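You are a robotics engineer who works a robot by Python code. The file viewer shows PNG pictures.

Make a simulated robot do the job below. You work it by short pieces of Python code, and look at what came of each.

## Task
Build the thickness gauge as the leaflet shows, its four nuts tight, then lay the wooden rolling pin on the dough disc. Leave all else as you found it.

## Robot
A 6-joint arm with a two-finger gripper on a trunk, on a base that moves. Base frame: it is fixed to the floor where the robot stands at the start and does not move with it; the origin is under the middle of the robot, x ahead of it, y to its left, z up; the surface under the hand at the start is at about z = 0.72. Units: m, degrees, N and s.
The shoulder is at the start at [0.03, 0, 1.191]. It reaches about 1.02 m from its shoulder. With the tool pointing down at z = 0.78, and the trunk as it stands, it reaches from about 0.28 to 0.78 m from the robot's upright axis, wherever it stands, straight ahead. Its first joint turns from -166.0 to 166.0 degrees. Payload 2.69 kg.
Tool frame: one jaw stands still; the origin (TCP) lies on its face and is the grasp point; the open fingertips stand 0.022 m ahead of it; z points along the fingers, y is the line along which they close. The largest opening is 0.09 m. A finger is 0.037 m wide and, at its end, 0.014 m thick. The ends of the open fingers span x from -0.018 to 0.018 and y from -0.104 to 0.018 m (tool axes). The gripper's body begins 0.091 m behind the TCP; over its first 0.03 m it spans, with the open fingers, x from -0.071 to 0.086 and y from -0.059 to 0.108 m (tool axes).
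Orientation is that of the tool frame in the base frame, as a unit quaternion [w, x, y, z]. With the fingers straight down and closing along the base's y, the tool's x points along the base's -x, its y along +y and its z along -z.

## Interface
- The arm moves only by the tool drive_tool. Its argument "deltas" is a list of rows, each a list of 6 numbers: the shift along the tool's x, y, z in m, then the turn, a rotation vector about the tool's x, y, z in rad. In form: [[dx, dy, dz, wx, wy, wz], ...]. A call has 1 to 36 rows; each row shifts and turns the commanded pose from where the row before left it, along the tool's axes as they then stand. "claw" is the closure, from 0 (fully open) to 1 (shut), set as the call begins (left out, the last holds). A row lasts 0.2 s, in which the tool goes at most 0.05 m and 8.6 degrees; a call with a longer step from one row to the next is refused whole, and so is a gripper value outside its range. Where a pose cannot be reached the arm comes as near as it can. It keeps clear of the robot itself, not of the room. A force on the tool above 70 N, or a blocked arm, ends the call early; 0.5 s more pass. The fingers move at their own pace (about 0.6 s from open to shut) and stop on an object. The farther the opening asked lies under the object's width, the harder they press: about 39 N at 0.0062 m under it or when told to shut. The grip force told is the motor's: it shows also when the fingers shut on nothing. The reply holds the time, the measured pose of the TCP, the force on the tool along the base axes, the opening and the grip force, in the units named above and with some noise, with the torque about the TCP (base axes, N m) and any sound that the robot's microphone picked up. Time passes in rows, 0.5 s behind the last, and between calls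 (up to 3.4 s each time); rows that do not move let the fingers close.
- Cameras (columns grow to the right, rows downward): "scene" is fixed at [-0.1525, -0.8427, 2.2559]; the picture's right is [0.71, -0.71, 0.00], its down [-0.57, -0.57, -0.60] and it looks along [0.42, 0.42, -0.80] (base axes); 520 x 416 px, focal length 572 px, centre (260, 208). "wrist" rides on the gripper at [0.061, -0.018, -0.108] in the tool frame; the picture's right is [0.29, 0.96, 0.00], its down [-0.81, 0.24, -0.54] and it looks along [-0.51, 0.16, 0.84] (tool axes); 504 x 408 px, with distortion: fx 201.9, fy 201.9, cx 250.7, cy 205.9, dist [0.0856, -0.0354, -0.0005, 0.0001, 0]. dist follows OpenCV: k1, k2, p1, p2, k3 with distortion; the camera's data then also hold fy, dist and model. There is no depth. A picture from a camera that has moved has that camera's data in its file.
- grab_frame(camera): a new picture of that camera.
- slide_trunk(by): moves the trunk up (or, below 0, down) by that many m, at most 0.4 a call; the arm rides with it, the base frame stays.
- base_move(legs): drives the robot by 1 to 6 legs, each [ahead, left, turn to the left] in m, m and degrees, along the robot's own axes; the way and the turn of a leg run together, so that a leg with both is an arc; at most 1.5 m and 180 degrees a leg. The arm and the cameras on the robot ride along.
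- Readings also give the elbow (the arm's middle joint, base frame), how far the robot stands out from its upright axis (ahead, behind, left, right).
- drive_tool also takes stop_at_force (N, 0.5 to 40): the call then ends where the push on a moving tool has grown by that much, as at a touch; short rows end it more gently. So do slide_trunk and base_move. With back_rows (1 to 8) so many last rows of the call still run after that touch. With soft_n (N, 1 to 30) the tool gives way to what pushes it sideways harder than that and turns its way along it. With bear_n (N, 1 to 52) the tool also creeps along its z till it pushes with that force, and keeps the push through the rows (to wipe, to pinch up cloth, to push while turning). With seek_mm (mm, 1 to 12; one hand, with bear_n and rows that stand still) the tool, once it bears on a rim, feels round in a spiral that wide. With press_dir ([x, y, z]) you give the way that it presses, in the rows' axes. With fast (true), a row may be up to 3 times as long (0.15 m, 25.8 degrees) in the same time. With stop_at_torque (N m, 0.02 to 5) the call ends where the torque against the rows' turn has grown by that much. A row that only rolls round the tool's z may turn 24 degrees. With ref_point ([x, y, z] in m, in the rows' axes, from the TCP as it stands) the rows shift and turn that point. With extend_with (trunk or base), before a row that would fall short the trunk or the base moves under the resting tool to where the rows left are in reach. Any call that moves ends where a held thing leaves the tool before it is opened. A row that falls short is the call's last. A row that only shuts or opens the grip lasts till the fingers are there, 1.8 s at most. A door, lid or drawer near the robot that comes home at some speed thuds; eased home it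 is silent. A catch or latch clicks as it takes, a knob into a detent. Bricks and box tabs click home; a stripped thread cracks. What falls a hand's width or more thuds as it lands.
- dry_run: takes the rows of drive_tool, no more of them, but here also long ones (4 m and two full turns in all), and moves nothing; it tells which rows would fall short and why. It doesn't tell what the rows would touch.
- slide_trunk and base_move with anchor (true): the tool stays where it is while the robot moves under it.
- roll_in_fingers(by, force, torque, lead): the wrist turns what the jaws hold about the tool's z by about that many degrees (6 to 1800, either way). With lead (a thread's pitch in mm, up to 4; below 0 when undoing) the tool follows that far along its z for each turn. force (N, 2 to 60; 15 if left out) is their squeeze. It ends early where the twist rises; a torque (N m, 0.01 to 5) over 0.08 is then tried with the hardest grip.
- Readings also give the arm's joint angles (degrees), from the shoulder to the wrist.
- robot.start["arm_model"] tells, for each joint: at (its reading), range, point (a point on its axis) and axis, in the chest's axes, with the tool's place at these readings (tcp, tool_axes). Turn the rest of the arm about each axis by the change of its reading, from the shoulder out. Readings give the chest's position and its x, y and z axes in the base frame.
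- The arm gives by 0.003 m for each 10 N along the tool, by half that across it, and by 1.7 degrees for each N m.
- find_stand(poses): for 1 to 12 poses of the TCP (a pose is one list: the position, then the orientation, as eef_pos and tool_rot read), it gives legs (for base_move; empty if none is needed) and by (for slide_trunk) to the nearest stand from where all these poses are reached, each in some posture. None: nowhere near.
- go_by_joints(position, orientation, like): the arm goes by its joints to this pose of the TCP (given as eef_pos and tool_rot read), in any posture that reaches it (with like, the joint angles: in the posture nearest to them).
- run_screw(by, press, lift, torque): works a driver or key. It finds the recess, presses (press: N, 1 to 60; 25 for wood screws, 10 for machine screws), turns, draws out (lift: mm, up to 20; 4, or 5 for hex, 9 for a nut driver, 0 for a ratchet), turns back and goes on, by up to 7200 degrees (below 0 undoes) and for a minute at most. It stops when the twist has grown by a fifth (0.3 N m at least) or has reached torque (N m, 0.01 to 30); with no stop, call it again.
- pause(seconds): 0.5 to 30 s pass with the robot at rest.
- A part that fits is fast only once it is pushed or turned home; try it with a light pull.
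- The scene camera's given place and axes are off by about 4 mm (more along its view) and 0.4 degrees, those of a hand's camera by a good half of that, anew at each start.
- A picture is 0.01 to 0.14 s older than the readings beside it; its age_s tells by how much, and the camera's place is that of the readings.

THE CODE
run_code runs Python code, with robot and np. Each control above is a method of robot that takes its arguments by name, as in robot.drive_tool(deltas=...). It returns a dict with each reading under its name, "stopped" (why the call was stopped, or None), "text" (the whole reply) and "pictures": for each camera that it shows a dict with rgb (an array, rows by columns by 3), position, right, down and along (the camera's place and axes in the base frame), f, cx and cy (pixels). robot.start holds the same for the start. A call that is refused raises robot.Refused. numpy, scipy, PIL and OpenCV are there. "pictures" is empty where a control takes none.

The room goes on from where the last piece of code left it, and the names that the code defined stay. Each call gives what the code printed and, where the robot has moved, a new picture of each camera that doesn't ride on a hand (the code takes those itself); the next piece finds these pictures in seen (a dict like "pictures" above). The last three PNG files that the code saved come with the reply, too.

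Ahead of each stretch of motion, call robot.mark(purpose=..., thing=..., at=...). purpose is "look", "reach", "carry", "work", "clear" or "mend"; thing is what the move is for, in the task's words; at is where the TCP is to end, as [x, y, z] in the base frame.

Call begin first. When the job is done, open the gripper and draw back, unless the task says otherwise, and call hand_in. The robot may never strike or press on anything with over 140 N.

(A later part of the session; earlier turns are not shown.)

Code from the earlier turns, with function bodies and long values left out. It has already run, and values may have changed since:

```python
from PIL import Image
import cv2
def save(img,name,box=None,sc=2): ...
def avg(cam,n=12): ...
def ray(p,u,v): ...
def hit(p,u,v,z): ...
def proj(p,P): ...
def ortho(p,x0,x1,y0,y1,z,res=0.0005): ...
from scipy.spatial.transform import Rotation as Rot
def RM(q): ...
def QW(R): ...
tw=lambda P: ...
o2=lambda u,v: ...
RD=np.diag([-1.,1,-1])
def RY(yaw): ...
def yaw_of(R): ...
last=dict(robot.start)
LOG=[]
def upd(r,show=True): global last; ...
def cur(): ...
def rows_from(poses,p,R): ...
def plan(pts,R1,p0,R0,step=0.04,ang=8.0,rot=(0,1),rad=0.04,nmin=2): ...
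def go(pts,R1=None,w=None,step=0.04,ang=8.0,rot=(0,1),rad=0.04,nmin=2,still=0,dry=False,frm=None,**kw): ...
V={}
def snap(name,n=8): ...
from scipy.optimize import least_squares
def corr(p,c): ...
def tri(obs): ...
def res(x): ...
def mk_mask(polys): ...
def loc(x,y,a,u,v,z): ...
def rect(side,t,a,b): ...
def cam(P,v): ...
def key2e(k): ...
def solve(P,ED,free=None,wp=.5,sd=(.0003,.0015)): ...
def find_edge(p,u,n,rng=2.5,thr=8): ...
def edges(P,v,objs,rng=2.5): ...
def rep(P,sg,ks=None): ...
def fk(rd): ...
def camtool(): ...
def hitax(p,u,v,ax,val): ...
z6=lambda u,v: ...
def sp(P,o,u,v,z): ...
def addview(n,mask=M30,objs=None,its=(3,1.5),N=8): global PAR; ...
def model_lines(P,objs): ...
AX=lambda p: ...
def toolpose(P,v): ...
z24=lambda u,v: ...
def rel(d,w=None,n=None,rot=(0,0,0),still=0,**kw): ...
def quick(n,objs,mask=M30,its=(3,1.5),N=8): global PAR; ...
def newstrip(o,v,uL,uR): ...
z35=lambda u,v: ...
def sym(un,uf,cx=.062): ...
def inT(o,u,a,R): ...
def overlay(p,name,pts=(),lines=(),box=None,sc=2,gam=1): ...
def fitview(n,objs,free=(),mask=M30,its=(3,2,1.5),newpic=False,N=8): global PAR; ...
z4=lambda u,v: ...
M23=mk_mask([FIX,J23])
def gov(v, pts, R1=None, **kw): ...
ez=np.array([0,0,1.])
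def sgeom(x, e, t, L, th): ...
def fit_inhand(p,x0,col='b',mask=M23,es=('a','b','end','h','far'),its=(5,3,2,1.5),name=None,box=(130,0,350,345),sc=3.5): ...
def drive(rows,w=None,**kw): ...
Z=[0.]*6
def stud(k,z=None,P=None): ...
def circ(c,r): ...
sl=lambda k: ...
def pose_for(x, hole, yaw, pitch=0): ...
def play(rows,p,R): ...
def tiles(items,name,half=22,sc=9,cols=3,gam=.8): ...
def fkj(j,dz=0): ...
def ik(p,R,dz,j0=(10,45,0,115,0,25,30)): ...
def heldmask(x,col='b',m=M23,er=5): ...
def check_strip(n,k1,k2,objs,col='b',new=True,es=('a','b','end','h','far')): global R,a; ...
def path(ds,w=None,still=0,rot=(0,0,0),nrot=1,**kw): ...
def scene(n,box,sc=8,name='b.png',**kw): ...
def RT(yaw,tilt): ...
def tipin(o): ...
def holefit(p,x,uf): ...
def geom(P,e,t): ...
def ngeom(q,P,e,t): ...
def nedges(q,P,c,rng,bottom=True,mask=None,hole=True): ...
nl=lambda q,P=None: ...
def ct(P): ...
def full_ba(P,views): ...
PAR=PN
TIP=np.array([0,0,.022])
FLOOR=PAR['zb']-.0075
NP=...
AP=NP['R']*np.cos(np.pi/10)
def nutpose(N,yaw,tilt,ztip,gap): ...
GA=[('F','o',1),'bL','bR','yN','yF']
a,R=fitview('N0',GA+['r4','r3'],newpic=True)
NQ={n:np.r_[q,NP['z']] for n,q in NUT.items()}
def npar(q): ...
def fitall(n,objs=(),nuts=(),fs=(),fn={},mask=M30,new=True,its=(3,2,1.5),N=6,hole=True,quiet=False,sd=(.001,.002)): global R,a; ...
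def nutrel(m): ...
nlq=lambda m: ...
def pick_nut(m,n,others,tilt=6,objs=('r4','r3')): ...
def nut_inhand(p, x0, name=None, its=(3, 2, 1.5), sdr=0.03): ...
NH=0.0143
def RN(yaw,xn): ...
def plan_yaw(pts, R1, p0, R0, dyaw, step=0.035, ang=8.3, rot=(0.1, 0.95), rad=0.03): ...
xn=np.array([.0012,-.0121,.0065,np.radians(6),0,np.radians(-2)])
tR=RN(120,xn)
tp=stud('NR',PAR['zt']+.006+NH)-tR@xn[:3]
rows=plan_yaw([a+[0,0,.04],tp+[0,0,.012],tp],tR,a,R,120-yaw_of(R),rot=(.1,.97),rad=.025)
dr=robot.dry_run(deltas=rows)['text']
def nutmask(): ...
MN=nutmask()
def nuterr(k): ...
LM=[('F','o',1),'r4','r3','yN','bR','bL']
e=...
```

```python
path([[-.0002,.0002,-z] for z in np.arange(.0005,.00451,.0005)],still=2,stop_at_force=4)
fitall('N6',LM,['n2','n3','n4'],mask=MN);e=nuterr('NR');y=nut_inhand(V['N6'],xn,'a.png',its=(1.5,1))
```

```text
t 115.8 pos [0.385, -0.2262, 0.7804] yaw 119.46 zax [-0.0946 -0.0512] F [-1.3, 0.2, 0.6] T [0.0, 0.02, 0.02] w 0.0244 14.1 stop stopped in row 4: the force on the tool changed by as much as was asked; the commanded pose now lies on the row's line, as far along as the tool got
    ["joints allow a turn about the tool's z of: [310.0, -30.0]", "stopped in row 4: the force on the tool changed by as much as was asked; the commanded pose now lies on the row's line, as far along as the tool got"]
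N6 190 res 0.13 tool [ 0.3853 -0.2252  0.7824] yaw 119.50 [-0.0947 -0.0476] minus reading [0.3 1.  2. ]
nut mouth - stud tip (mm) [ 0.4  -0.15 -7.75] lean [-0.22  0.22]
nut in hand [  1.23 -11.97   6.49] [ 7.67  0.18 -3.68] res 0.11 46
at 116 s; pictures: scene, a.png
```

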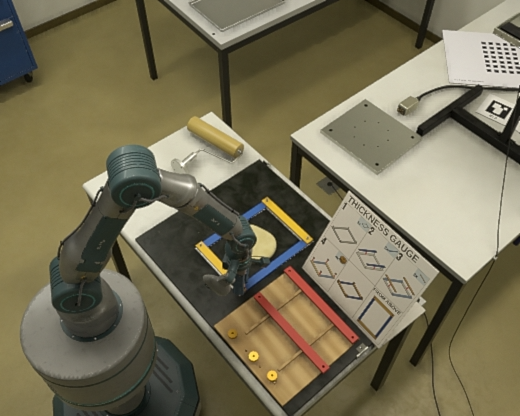

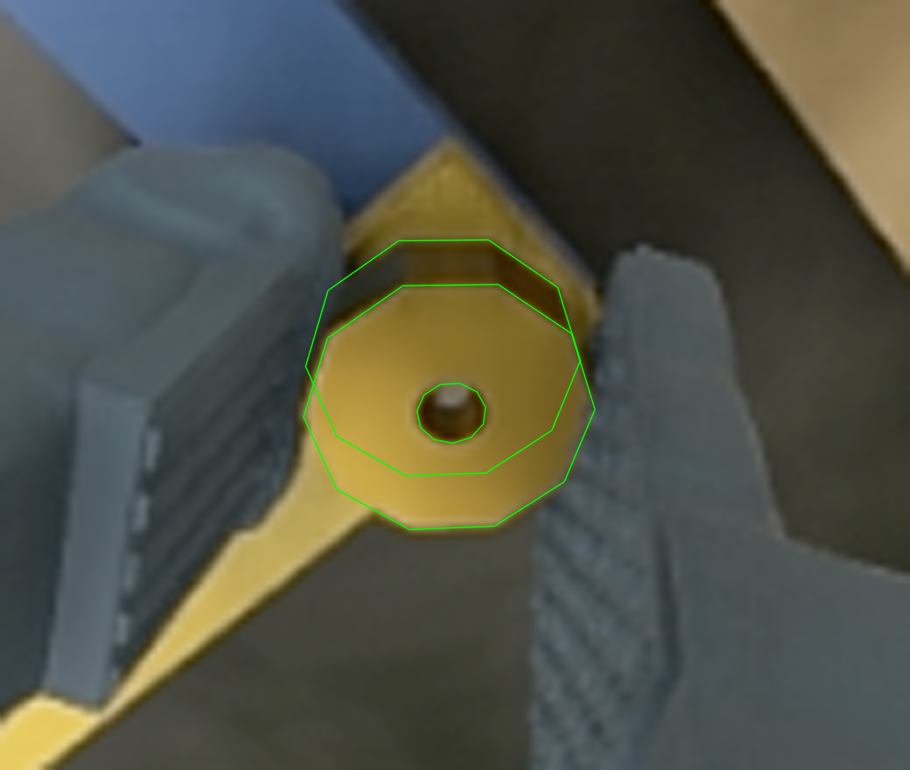

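```python
def turn_rows(deg,c,ax,dz=0.,stepdeg=8.5,ease=True,shift=None):
    ax=np.array(ax,float);ax/=np.linalg.norm(ax);c=np.array(c,float)
    for n in range(1,100):
        v=np.minimum(1,np.minimum(np.arange(1,n+1),np.arange(n,0,-1))/2.) if ease else np.ones(n);v=v/v.sum()
        if abs(deg)*v.max()<=stepdeg:break
    return [np.r_[c-Rot.from_rotvec(ax*np.radians(deg*f)).apply(c)+ax*dz*f,ax*np.radians(deg*f)] for f in v]
ax=R.T@[0,0,-1.]
rows=turn_rows(144,xn[:3],ax,.0004);rows[0][:3]+=ax*.0005
print(robot.dry_run(deltas=[list(map(float,r)) for r in turn_rows(288,xn[:3],ax,ease=False)])['text'])
robot.mark(purpose='work',thing='first nut',at=[float(v) for v in stud('NR',.777)])
drive(rows+[Z,Z],stop_at_torque=.25);print(last['joint angles'])
LMA=LM+['yF']
fitall('N7',LMA,['n2','n3','n4'],mask=MN);e=nuterr('NR');y=nut_inhand(V['N7'],xn,'a.png',its=(2,1.5,1))
overlay(cam(PAR,'N7'),'b.png',lines=model_lines(PAR,LMA),sc=2,gam=.7)
```

```text
every row is in reach
t 119.8 pos [0.4012, -0.2112, 0.7812] yaw -24.88 zax [0.0469 0.092 ] F [-2.6, -2.6, 0.6] T [-0.08, 0.09, 0.01] w 0.0244 14.9 stop None
    ['mean force: [-2.57, -2.57, 0.81]', "joints allow a turn about the tool's z of: [190.0, -150.0]"]
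[32.8, 24.7, 0.0, 125.5, 11.3, 30.7, -17.7]
N7 426 res 0.29 tool [ 0.4009 -0.21    0.7825] yaw -24.87 [0.0428 0.0887] minus reading [-0.3  1.2  1.3]
nut mouth - stud tip (mm) [-0.29  0.54 -7.61] lean [-0.07 -0.35]
nut in hand [  1.42 -12.13   6.21] [ 7.2   0.17 -3.59] res 0.15 49
at 120 s; pictures: scene, a.png, b.png
```

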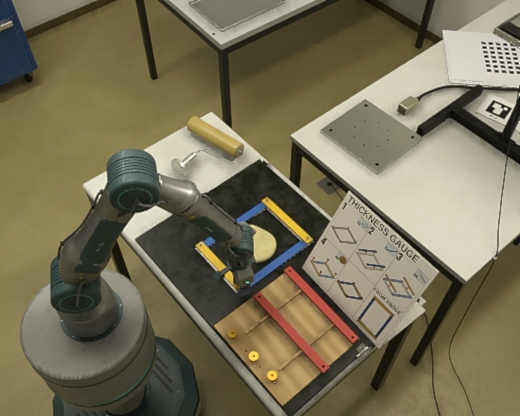

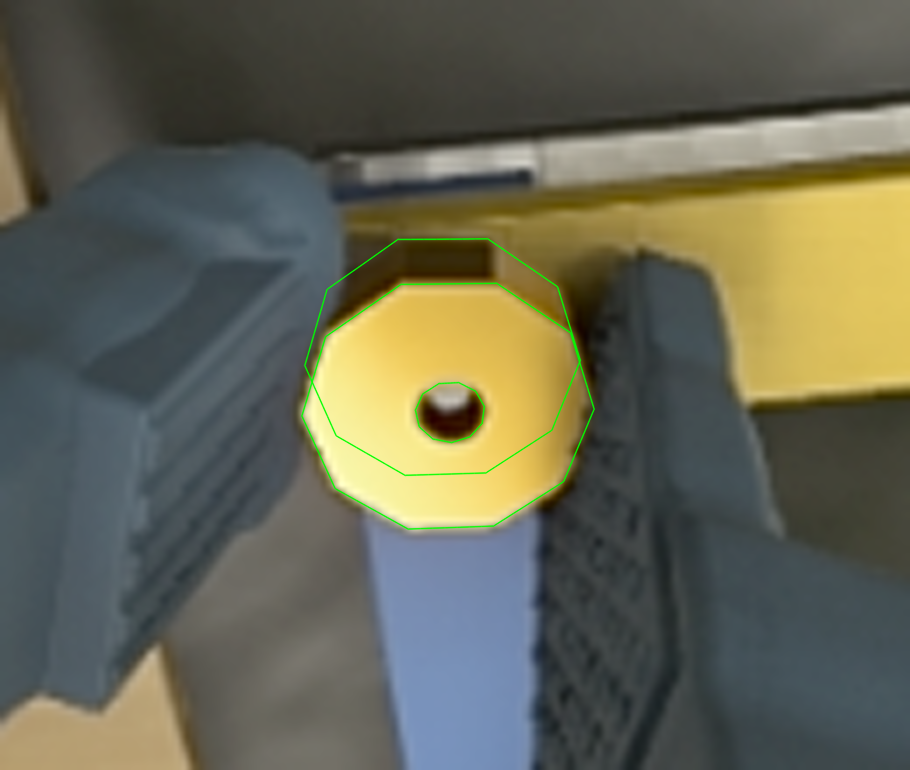

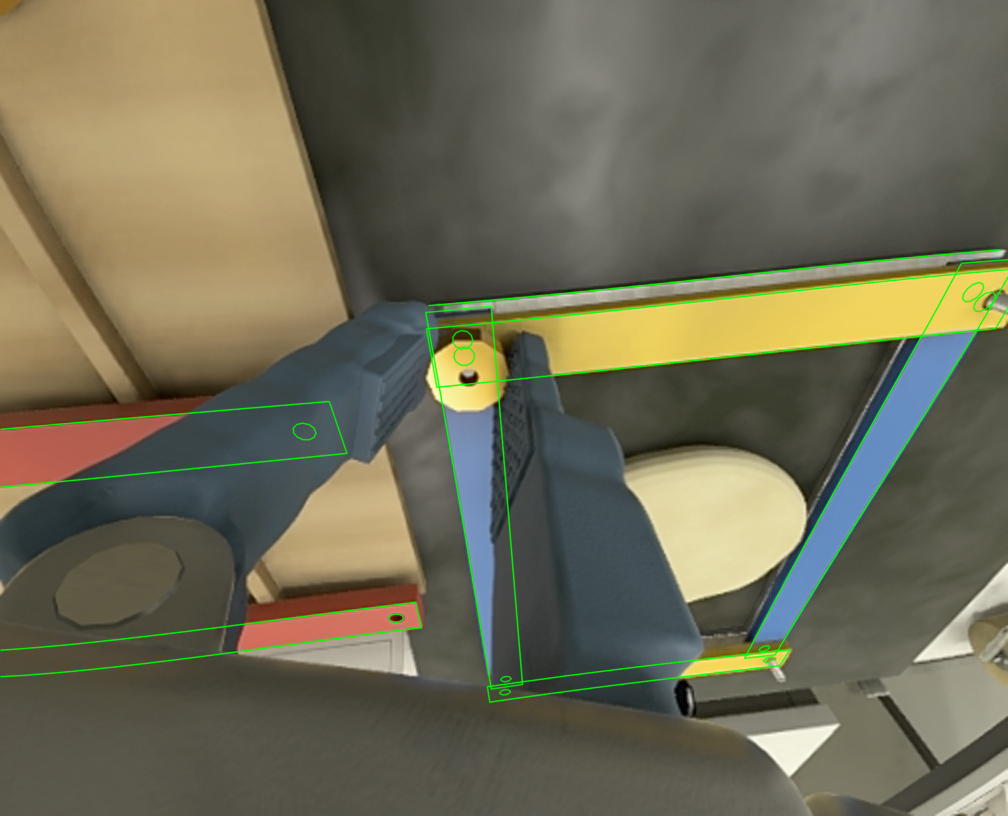

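```python
def meanF():
    return np.array(last.get('mean force',last['wrist_force']))
rows=turn_rows(144,xn[:3],ax,.0004);rows[0][:3]+=ax*.0006+R.T@(meanF()*[1,1,0])*.00013
drive(rows+[Z,Z],stop_at_torque=.25);print(last['joint angles'])
fitall('N8',LMA,['n2','n3','n4'],mask=MN);e=nuterr('NR');y=nut_inhand(V['N8'],xn,its=(2,1.5,1))
def bores(vs,name,box=(219,172,249,204),sc=12):
    Image.fromarray(np.concatenate([cv2.resize((255*(V[v]['f32'][box[1]:box[3],box[0]:box[2]]/255)**.7).astype(np.uint8),None,fx=sc,fy=sc,interpolation=cv2.INTER_CUBIC) for v in vs],1)).save(name)
bores(['N6','N7','N8'],'a.png')
overlay(cam(PAR,'N8'),'b.png',lines=model_lines(PAR,LMA),sc=2,gam=.7)
scene('S4',(150,150,330,330),sc=5,name='c.png')
```

```text
t 123.9 pos [0.396, -0.232, 0.7813] yaw -168.28 zax [ 0.0188 -0.1045] F [2.7, -0.3, 1.2] T [0.01, -0.04, 0.04] w 0.0244 14.7 stop None
    ['mean force: [2.34, -0.28, 0.8]', "joints allow a turn about the tool's z of: [20.0, -320.0]"]
[29.7, 23.7, 0.0, 127.5, -11.4, 25.1, 148.8]
N8 338 res 0.21 tool [ 0.3972 -0.2312  0.7804] yaw -168.53 [ 0.0157 -0.1124] minus reading [ 1.2  0.8 -0.9]
nut mouth - stud tip (mm) [ 0.75  0.41 -9.86] lean [-0.29 -0.57]
nut in hand [  1.39 -12.08   6.3 ] [ 7.58  0.94 -4.31] res 0.08 50
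at 124 s; pictures: scene, a.png, b.png, c.png
```

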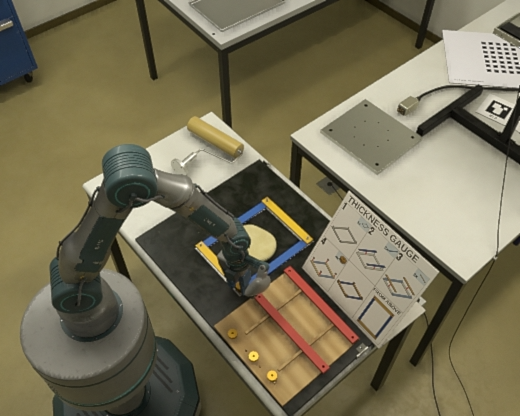

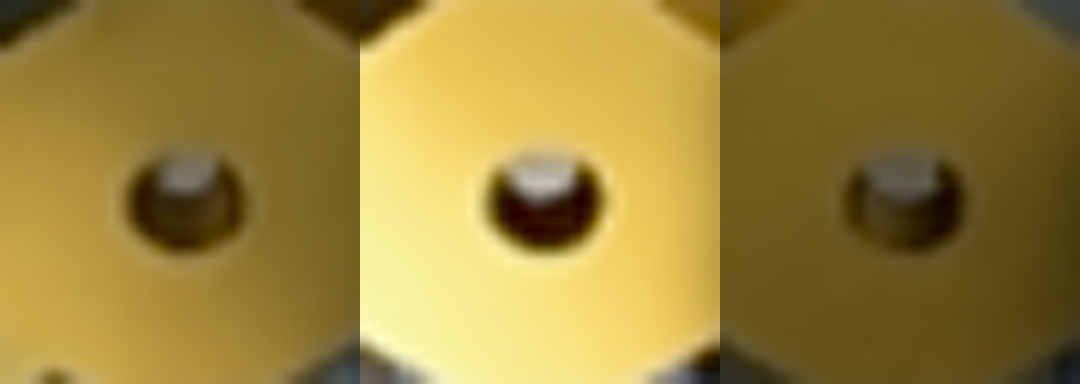

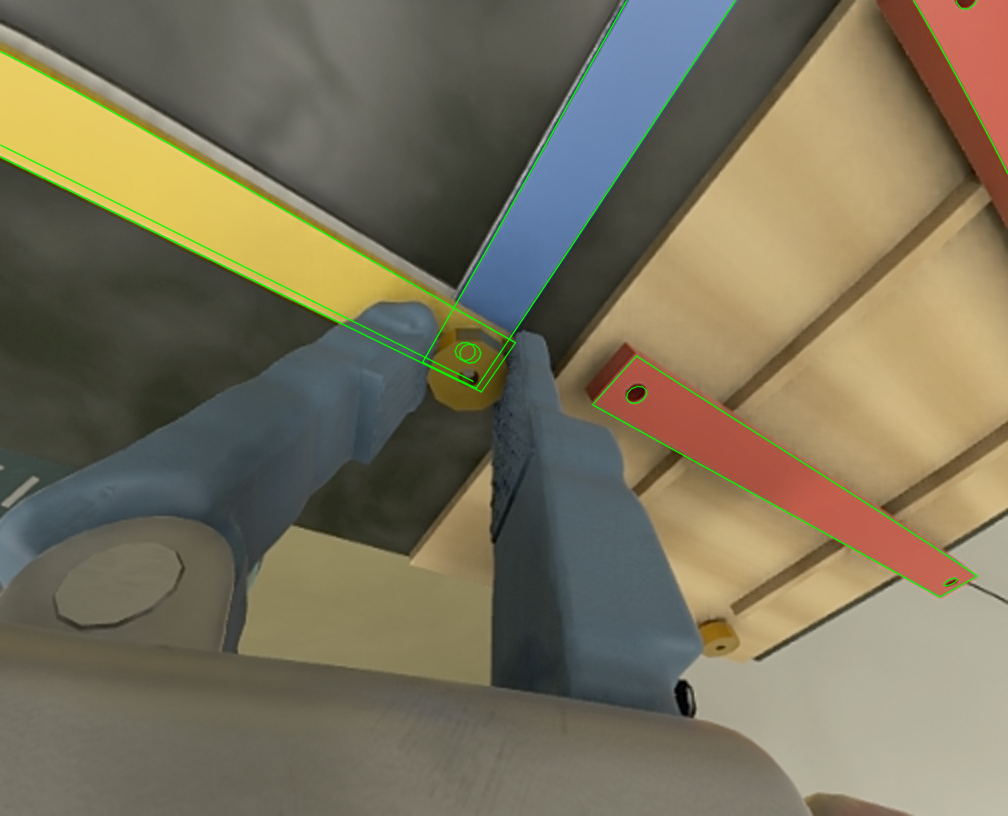

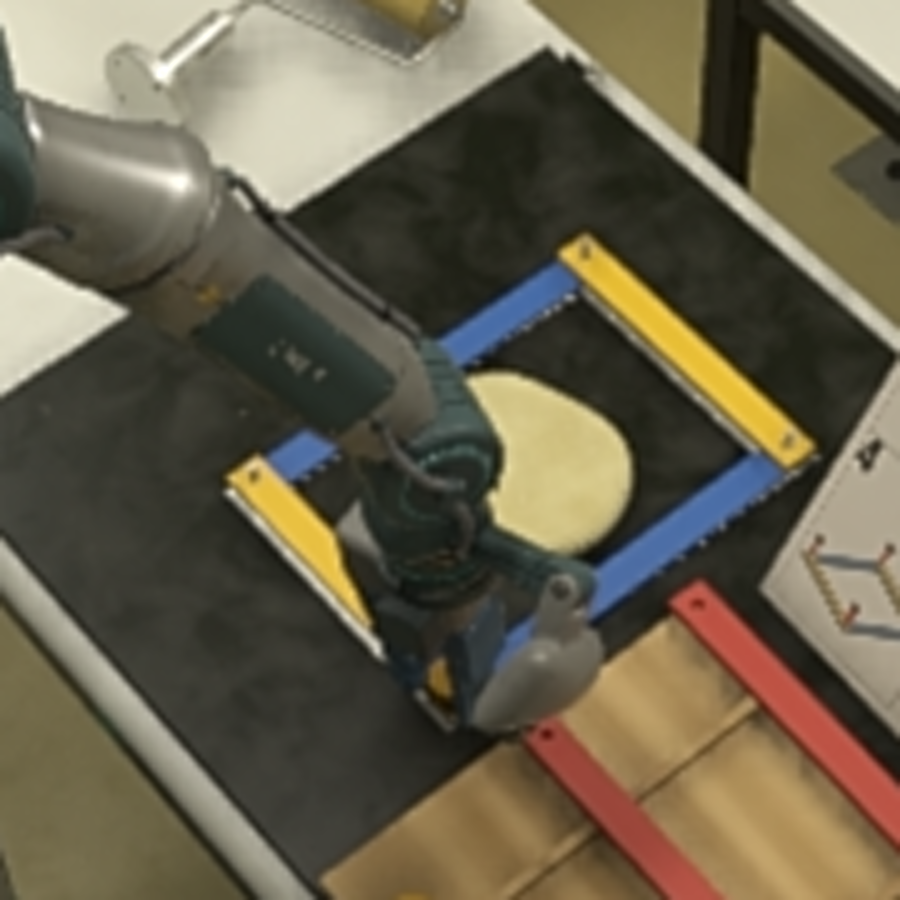

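```python
def eased(deg,stepdeg):
    for n in range(1,100):
        v=np.minimum(1,np.minimum(np.arange(1,n+1),np.arange(n,0,-1))/2.);v=v/v.sum()
        if abs(deg)*v.max()<=stepdeg:return np.cumsum(v)
def back_rows(deg,c,ax,c2,ax2,stepdeg=20,out=.004):
    # wind back round the nut with open jaws; the nut ends at c2, its axis along ax2 (tool axes)
    rv=np.cross(ax2,ax);u=eased(deg,stepdeg);poses=[]
    for i,f in enumerate(u):
        S=Rot.from_rotvec(-ax*np.radians(deg*f)).as_matrix()@Rot.from_rotvec(rv*f).as_matrix();an=ax+(ax2-ax)*f;side=np.cross(an,[1,0,0])
        cc=c+(c2-c)*f-side*(out if i<len(u)-1 else 0);poses.append((c-S@cc,S))
    return rows_from(poses,np.zeros(3),np.eye(3))
AXT=lambda t:np.array([0,-np.sin(np.radians(t)),np.cos(np.radians(t))])
ST=dict(c=xn[:3].copy(),ax=ax.copy(),turned=288)
def wind(deg,c2=None,ax2=None,stepdeg=20):
    _,Rr=cur();c=ST['c']+Rr.T@(meanF()*[.00012,.00012,.0002]);c2=ST['c'] if c2 is None else np.array(c2);ax2=ST['ax'] if ax2 is None else ax2
    rows=[Z]+back_rows(deg,c,ST['ax'],c2,ax2,stepdeg)
    dr=robot.dry_run(deltas=[list(map(float,r)) for r in rows])['text'];assert'every row'in dr,dr
    r=drive(rows,w=.034,**({'fast':True} if stepdeg>8.6 else{}));ST['c'],ST['ax']=c2,ax2;assert not r['stopped'] and'out of reach'not in r['text']
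def stroke(deg,stepdeg=18,tq=.2,w=.0222,lead=.001):
    y0=yaw_of(cur()[1]);rows=[Z]+turn_rows(deg,ST['c'],ST['ax'],lead*deg/360,stepdeg)+[Z,Z]
    r=drive(rows,w=w,stop_at_torque=tq,**({'fast':True} if stepdeg>8.6 else{}));d=(y0-yaw_of(cur()[1])+20)%360-20;ST['turned']+=d;print('   turned %.0f, in all %.0f'%(d,ST['turned']));return r
wind(288,[0.0005,-.012,.0072],AXT(8))
xo=nut_inhand(snap('N9'),np.r_[ST['c'],np.radians(8),0,np.radians(-3)],'a.png',sdr=.005)
```

```text
t 128.2 pos [0.3846, -0.225, 0.7817] yaw 119.98 zax [-0.1267 -0.0719] F [-3.4, -1.7, 0.9] T [-0.01, 0.04, 0.0] w 0.0336 0.0 stop None
    ["joints allow a turn about the tool's z of: [310.0, -30.0]"]
nut in hand [  1.61 -13.13   7.13] [ 8.03 -0.21 -4.86] res 0.07 49
at 128 s; pictures: scene, a.png
```

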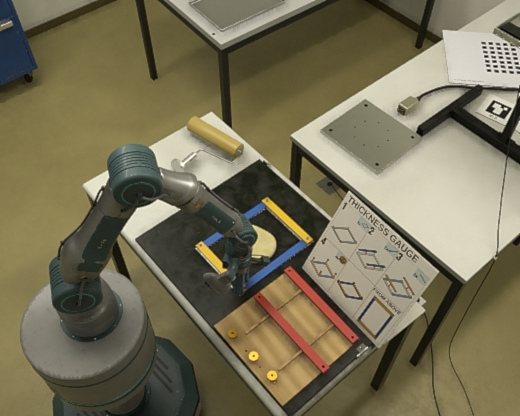

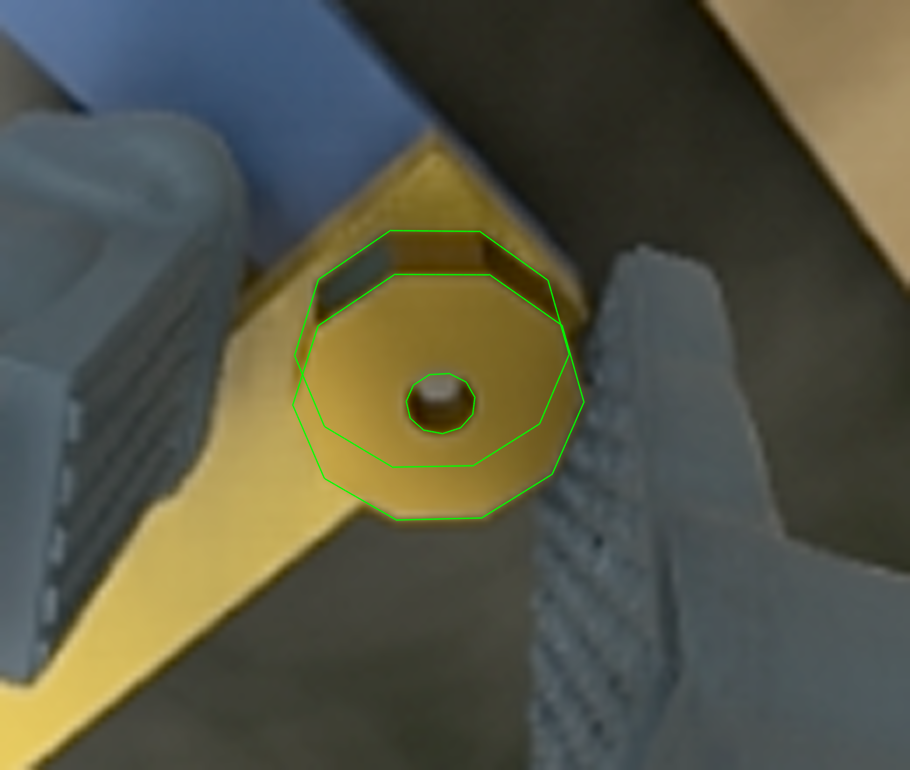

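```python
drive([[0,.0003,0,0,0,0],Z,Z],w=.023)
xo=nut_inhand(snap('N10'),xo,'a.png',sdr=.005,its=(2,1.5,1))
```

```text
t 129.4 pos [0.384, -0.2248, 0.7815] yaw 119.67 zax [-0.1253 -0.0726] F [-0.6, 0.8, 1.7] T [0.06, -0.03, 0.01] w 0.0266 19.0 stop None
    ['mean force: [-1.79, 0.98, 1.12]', "joints allow a turn about the tool's z of: [310.0, -30.0]"]
nut in hand [  1.07 -12.64   6.9 ] [ 8.16 -0.11 -3.87] res 0.10 49
at 129 s; pictures: scene, a.png
```

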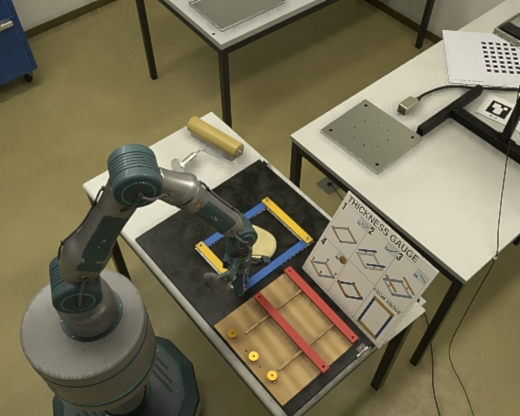

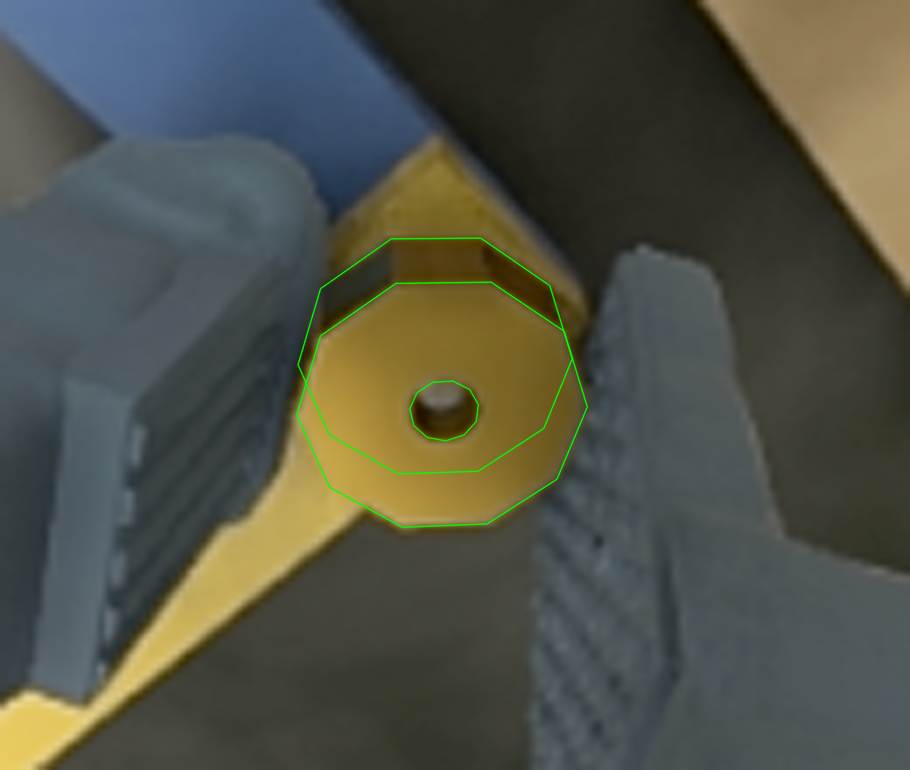

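```python
ST['c']=np.array([.001,-.0128,.007])
r=stroke(288,w=.023);xo=nut_inhand(snap('N11'),xo,sdr=.005,its=(2,1.5,1))
if not r['stopped']:
    wind(297,[0.0005,-.0125,.0072])
    snap('N12')
    r=stroke(297,w=.0222);xo[5]+=np.radians(-9);xo=nut_inhand(snap('N13'),np.r_[ST['c'],xo[3:]],'b.png',sdr=.005)
    bores(['N10','N11','N12','N13'],'a.png',sc=10)
```

```text
t 134.3 pos [0.3959, -0.2318, 0.7808] yaw -168.83 zax [ 0.0293 -0.1354] F [-4.0, 3.2, -0.3] T [0.08, 0.09, 0.05] w 0.0249 13.2 stop None
    ['mean force: [-3.49, 2.99, 0.33]', "joints allow a turn about the tool's z of: [20.0, -320.0]"]
   turned 289, in all 577
nut in hand [  2.74 -12.1    5.87] [ 8.13 -0.06 -6.46] res 0.22 43
t 138.9 pos [0.3871, -0.229, 0.7806] yaw 129.04 zax [-0.1072 -0.0904] F [-3.0, -0.7, -0.4] T [-0.01, 0.11, -0.02] w 0.0335 0.1 stop None
    ["joints allow a turn about the tool's z of: [310.0, -20.0]"]
t 143.5 pos [0.3962, -0.2328, 0.78] yaw -168.24 zax [ 0.0324 -0.1391] F [-0.4, -2.5, 1.4] T [0.15, -0.01, -0.04] w 0.0262 22.5 stop None
    ['mean force: [0.13, -1.44, 0.78]', "joints allow a turn about the tool's z of: [20.0, -320.0]"]
   turned 297, in all 874
nut in hand [  1.86 -12.74   4.83] [  8.03  -0.27 -29.47] res 0.24 42
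at 144 s; pictures: scene, b.png, a.png
```

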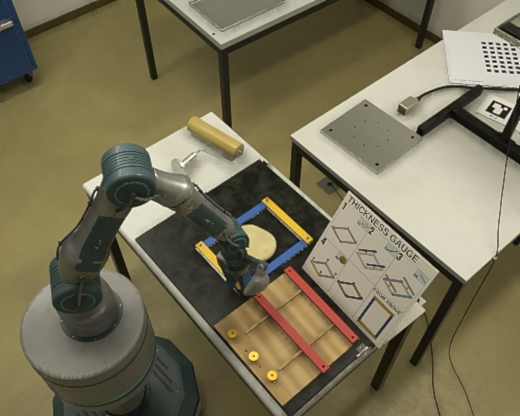

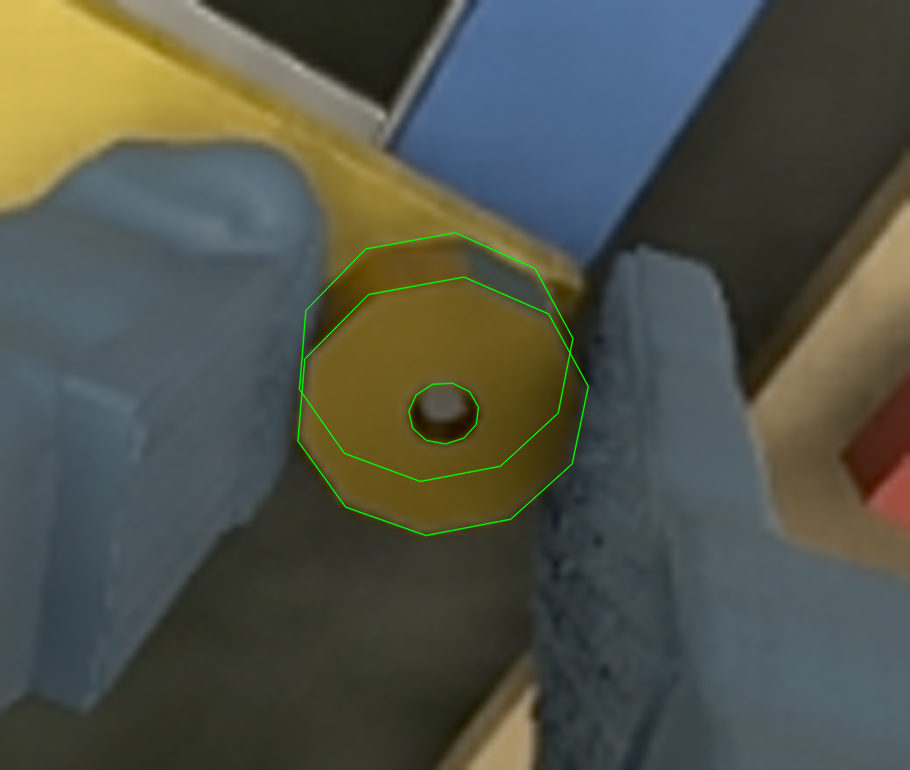

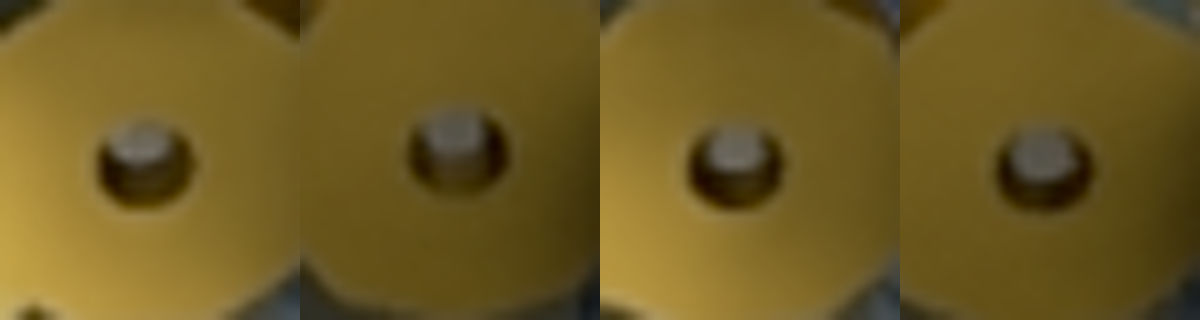

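```python
for v,deg,x0 in[('N6',0,xn),('N9',288,np.r_[.0016,-.0131,.007,np.radians(8),0,np.radians(-5)]),('N10',288,np.r_[.001,-.0127,.007,np.radians(8),0,np.radians(-4)]),('N12',577,np.r_[.001,-.013,.0065,np.radians(8),0,np.radians(6)])]:
    y=nut_inhand(V[v],x0,sdr=.005);fitall(v,LM,['n2','n3','n4'],mask=MN,new=False);print(deg,a+R@y[:3])
```

```text
nut in hand [  1.15 -11.96   6.68] [ 6.21  0.09 -3.45] res 0.15 44
N6 190 res 0.13 tool [ 0.3853 -0.2252  0.7824] yaw 119.50 [-0.0947 -0.0476] minus reading [0.3 1.  2. ]
0 [ 0.3955 -0.2207  0.7745]
nut in hand [  1.6  -13.13   7.13] [ 8.04 -0.21 -5.  ] res 0.08 48
N9 196 res 0.12 tool [ 0.3843 -0.2251  0.7824] yaw 119.66 [-0.1259 -0.0689] minus reading [-0.3 -0.1  0.7]
288 [ 0.3955 -0.2206  0.7735]
nut in hand [  1.09 -12.65   6.86] [ 8.14  0.01 -3.91] res 0.11 49
N10 197 res 0.10 tool [ 0.385  -0.2254  0.7823] yaw 119.76 [-0.1248 -0.0698] minus reading [ 1.  -0.6  0.8]
288 [ 0.3956 -0.2206  0.7737]
nut in hand [  1.12 -13.25   6.19] [ 8.01 -0.04  4.5 ] res 0.16 47
N12 270 res 0.14 tool [ 0.3862 -0.2275  0.781 ] yaw 128.49 [-0.1072 -0.087 ] minus reading [-0.9  1.5  0.4]
577 [ 0.3965 -0.2208  0.773 ]
at 144 s; pictures: none, as the robot has not moved
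```

```python
ST['c']=np.array([.0008,-.0127,.0063])
for i in range(3):
    wind(297,[0.0005,-.0127,.0072])
    r=stroke(297,w=.0222);snap('N%d'%(14+i))
    if r['stopped'] or last['finger_force']<5:break
bores(['N%d'%(13+j) for j in range(i+2)],'a.png',sc=10)
overlay(V['N%d'%(14+i)],'b.png',box=(170,130,300,240),sc=7,gam=.7)
```

```text
t 147.9 pos [0.3872, -0.2275, 0.7819] yaw 128.93 zax [-0.1099 -0.0912] F [-2.1, -0.5, 1.1] T [0.0, 0.04, 0.02] w 0.0336 0.1 stop None
    ["joints allow a turn about the tool's z of: [310.0, -20.0]"]
t 152.1 pos [0.4051, -0.2279, 0.7804] yaw -119.23 zax [ 0.1163 -0.0682] F [-0.3, -0.6, 0.7] T [0.03, 0.01, -0.07] w 0.0244 14.6 stop stopped in row 17: the torque grew by the amount asked; the commanded pose is now the measured one
    ["joints allow a turn about the tool's z of: [80.0, -260.0]", 'stopped in row 17: the torque grew by the amount asked; the commanded pose is now the measured one']
   turned 248, in all 1122
at 152 s; pictures: scene, a.png, b.png
```

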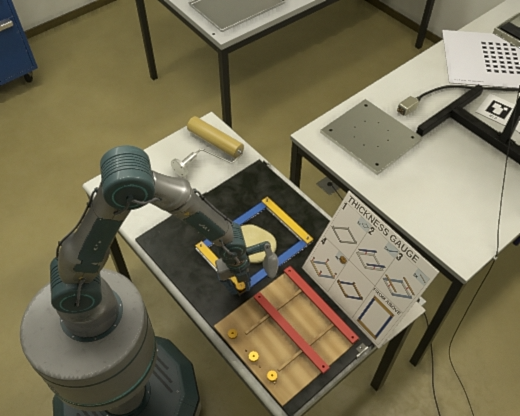

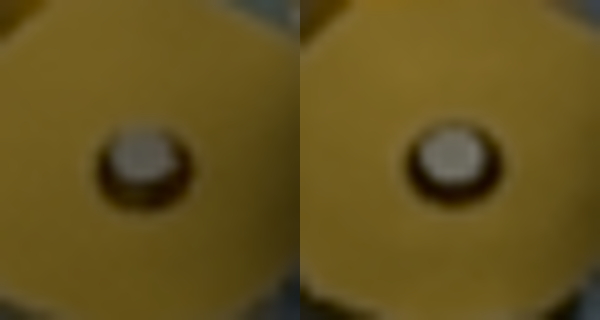

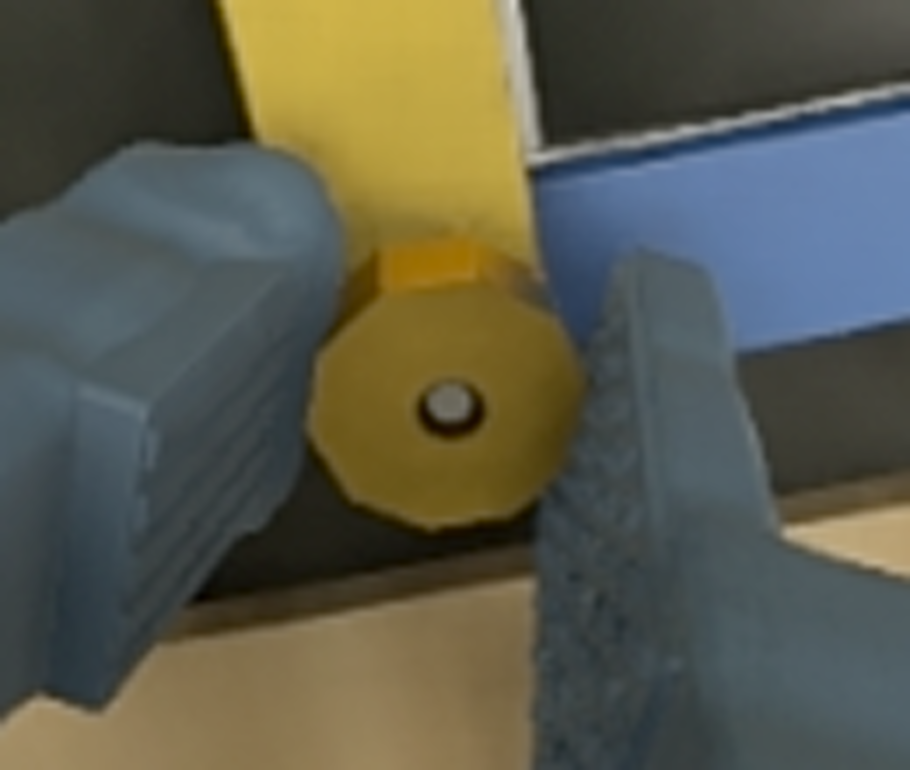

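```python
ST['c']=np.array([.001,-.0121,.007])
r=stroke(48,stepdeg=8,tq=.3);snap('N15')
xo=nut_inhand(V['N14'],np.r_[ST['c'],np.radians(8),0,np.radians(3)],sdr=.005);xo=nut_inhand(V['N15'],xo,sdr=.005)
```

```text
t 155.3 pos [0.3985, -0.2306, 0.7811] yaw -167.10 zax [ 0.0315 -0.137 ] F [-2.0, 4.1, 1.9] T [0.1, 0.07, 0.13] w 0.0244 15.3 stop None
    ['mean force: [-2.17, 3.64, 1.67]', "joints allow a turn about the tool's z of: [20.0, -320.0]"]
   turned 48, in all 1170
nut in hand [  0.76 -11.91   7.75] [8.03 0.16 4.24] res 0.17 34
nut in hand [  1.22 -11.96   8.74] [ 8.11  0.19 15.53] res 0.13 31
at 155 s; pictures: scene
```

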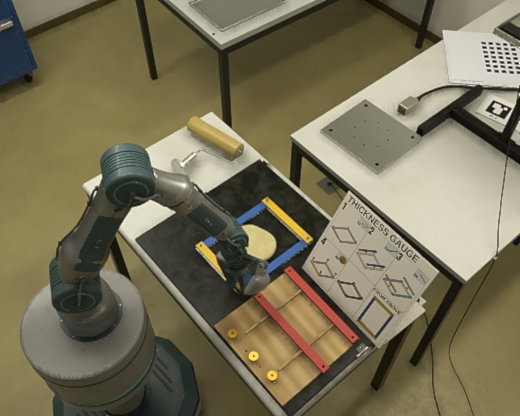

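```python
bores(['N14','N15'],'a.png',box=(195,145,275,225),sc=9)
for v in('N13','N14','N15'):
    y=nut_inhand(V[v],xo,sdr=.005);fitall(v,LM,['n2','n3','n4'],mask=MN,new=False);print(a+R@y[:3])
print(LOG[-1]['text'])
scene('S4',(215,255,275,305),sc=16,name='c.png')
overlay(cam(PAR,'N15'),'b.png',lines=model_lines(PAR,LMA),sc=2,gam=.7)
```

```text
nut in hand [  0.94 -12.64   6.46] [8.11 0.15 3.19] res 0.18 45
N13 342 res 0.21 tool [ 0.3983 -0.2317  0.7795] yaw -168.46 [ 0.0297 -0.1422] minus reading [ 2.1  1.1 -0.5]
[ 0.3969 -0.2201  0.7713]
nut in hand [  0.84 -11.93   7.62] [8.15 0.34 4.57] res 0.16 37
N14 332 res 0.33 tool [ 0.405  -0.2263  0.7805] yaw -119.22 [ 0.1161 -0.0708] minus reading [-0.1  1.6  0.1]
[ 0.3959 -0.2204  0.7714]
nut in hand [  1.25 -11.99   8.68] [ 8.16  0.27 15.53] res 0.16 31
N15 334 res 0.32 tool [ 0.3983 -0.2308  0.7807] yaw -167.31 [ 0.028 -0.142] minus reading [-0.2 -0.2 -0.4]
[ 0.3971 -0.2202  0.7703]
clock: 155.3
eef_pos: [0.3985, -0.2306, 0.7811]
tool_rot: [0.07, 0.991, 0.112, 0.008]
wrist_force: [-2.0, 4.1, 1.9]
mean force: [-2.17, 3.64, 1.67]
torque: [0.1, 0.07, 0.13]
gripper_width: 0.0244
finger_force: 15.3
joint angles: [29.0, 23.4, 0.0, 128.3, -15.1, 23.5, 151.7]
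elbow: [0.204, -0.097, 1.3312]
joints allow a turn about the tool's z of: [20.0, -320.0]
trunk travel left (down, up): [-0.042, 0.498]
robot x, y, heading: [0.0025, 0.0011, -0.2]
stands out: [0.475, 0.27, 0.27, 0.331]
chest position: [0.0009, -0.0007, 0.9729]
chest axes: [[1.0, 0.0, -0.002], [0.0, 1.0, 0.0006], [0.002, -0.0006, 1.0]]
at 155 s; pictures: a.png, c.png, b.png
```

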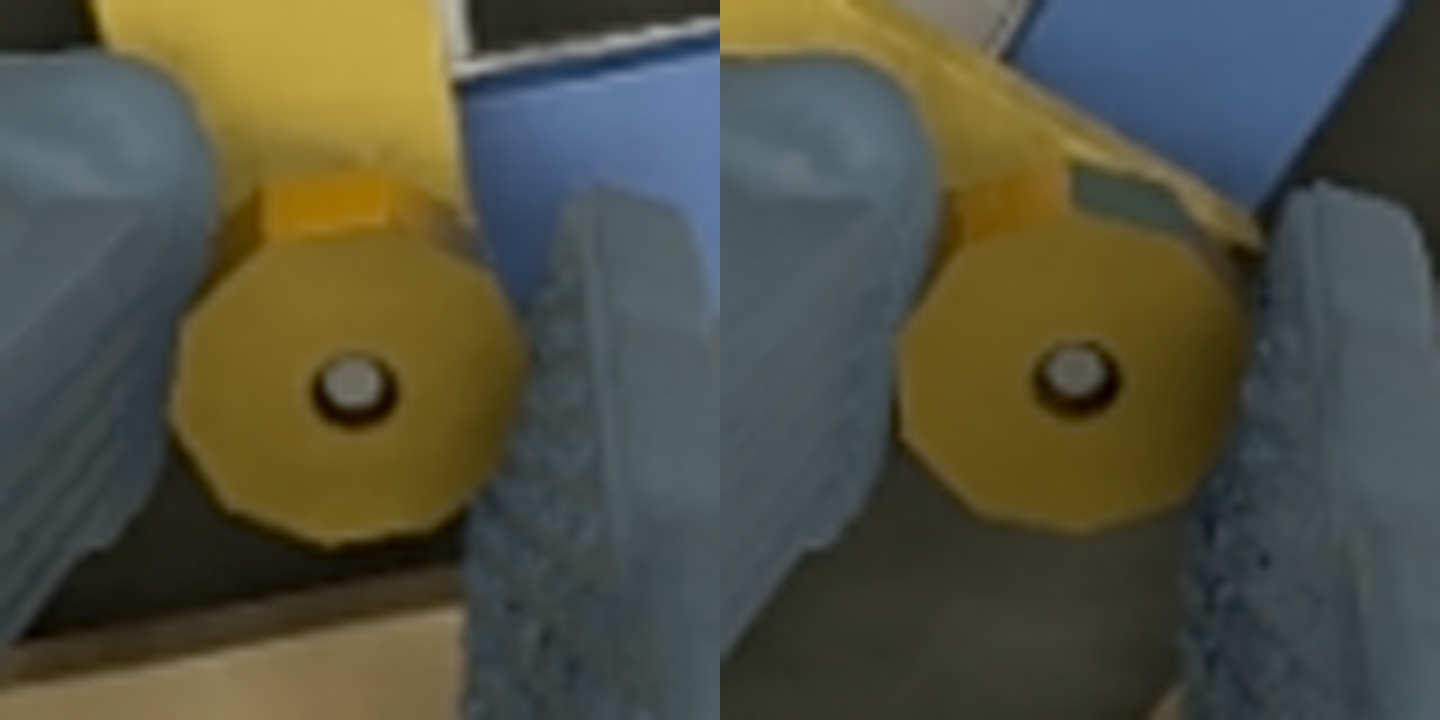

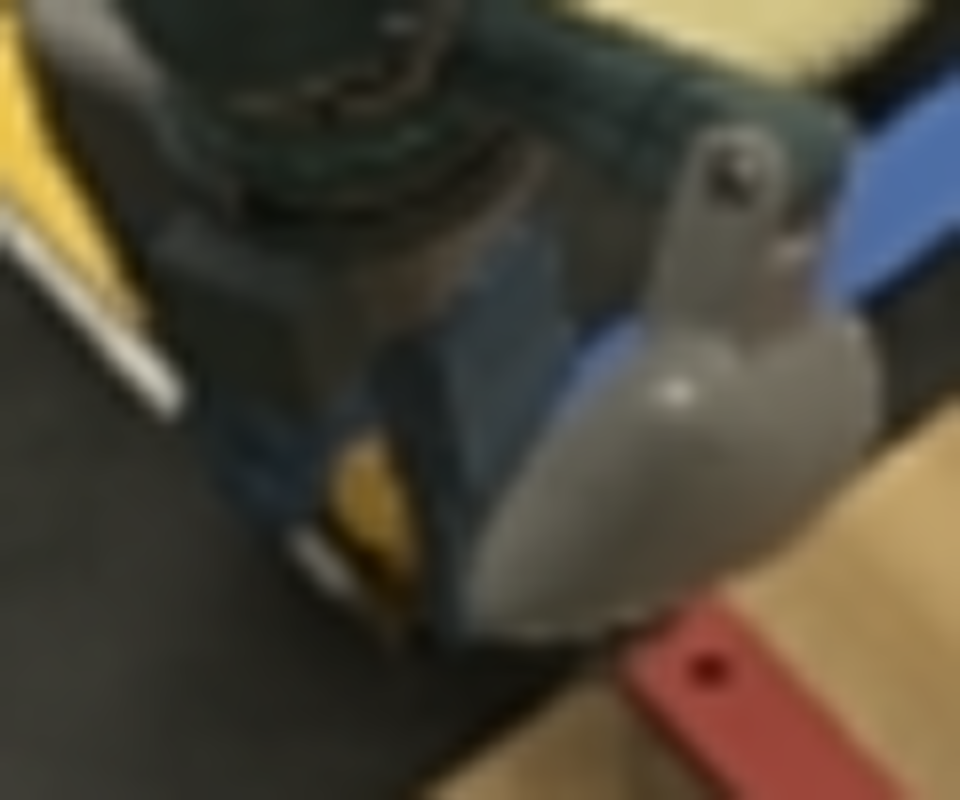

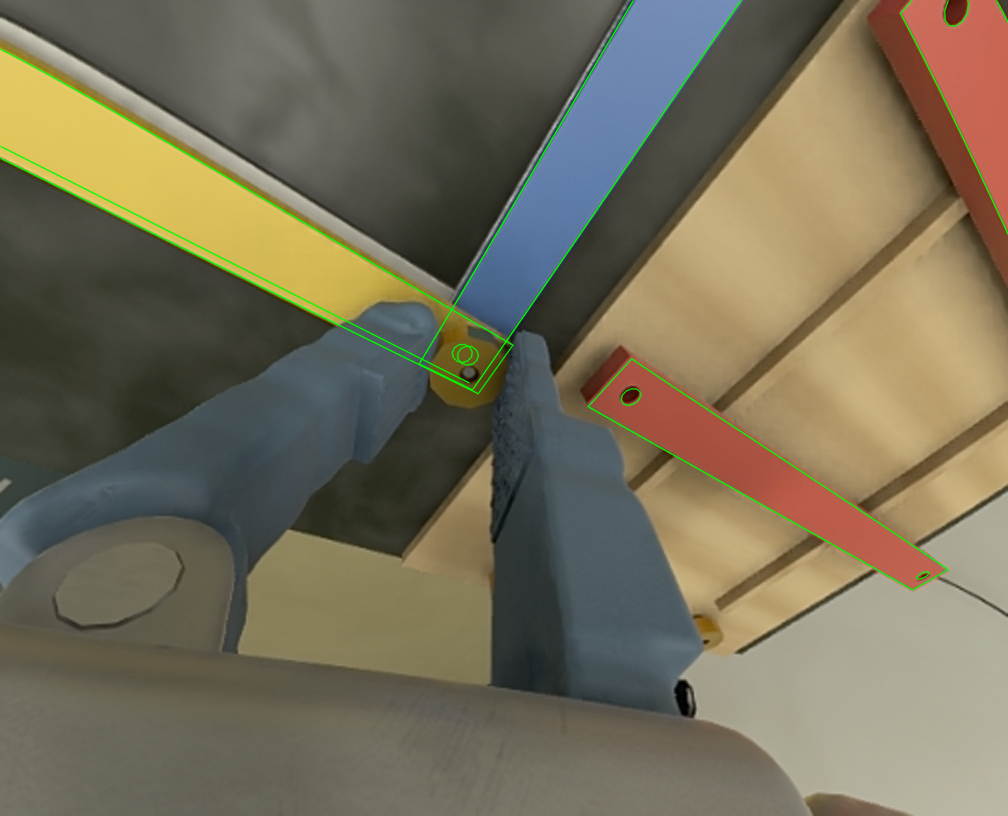

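```python
ST['c']=np.array([.0012,-.012,.0085])
wind(45,[0.0,-.0122,.0070],stepdeg=8.5)
snap('N16');x0_=nut_inhand(V['N16'],np.r_[ST['c'],np.radians(8),0,np.radians(6)],sdr=.005)
r=stroke(40,stepdeg=4,tq=.5,w=.016);snap('N17');x1_=nut_inhand(V['N17'],x0_,sdr=.005)
bores(['N16','N17'],'a.png',box=(195,145,275,225),sc=9)
```

```text
t 158.5 pos [0.4065, -0.2248, 0.7789] yaw -122.01 zax [ 0.114  -0.0782] F [0.4, -0.3, 0.9] T [-0.02, -0.02, 0.0] w 0.0337 0.1 stop None
    ["joints allow a turn about the tool's z of: [80.0, -260.0]"]
nut in hand [ -0.95 -12.4    5.88] [8.07 0.46 5.62] res 0.16 45
t 161.5 pos [0.4051, -0.2276, 0.7796] yaw -134.67 zax [ 0.0838 -0.0969] F [-1.1, -1.0, 1.0] T [0.04, 0.08, 0.09] w 0.0246 34.7 stop stopped in row 6: the torque grew by the amount asked; the commanded pose is now the measured one
    ["joints allow a turn about the tool's z of: [60.0, -280.0]", 'stopped in row 6: the torque grew by the amount asked; the commanded pose is now the measured one']
   turned 13, in all 1182
nut in hand [ -1.   -11.77   6.5 ] [8.06 0.67 6.78] res 0.12 44
at 162 s; pictures: scene, a.png
```

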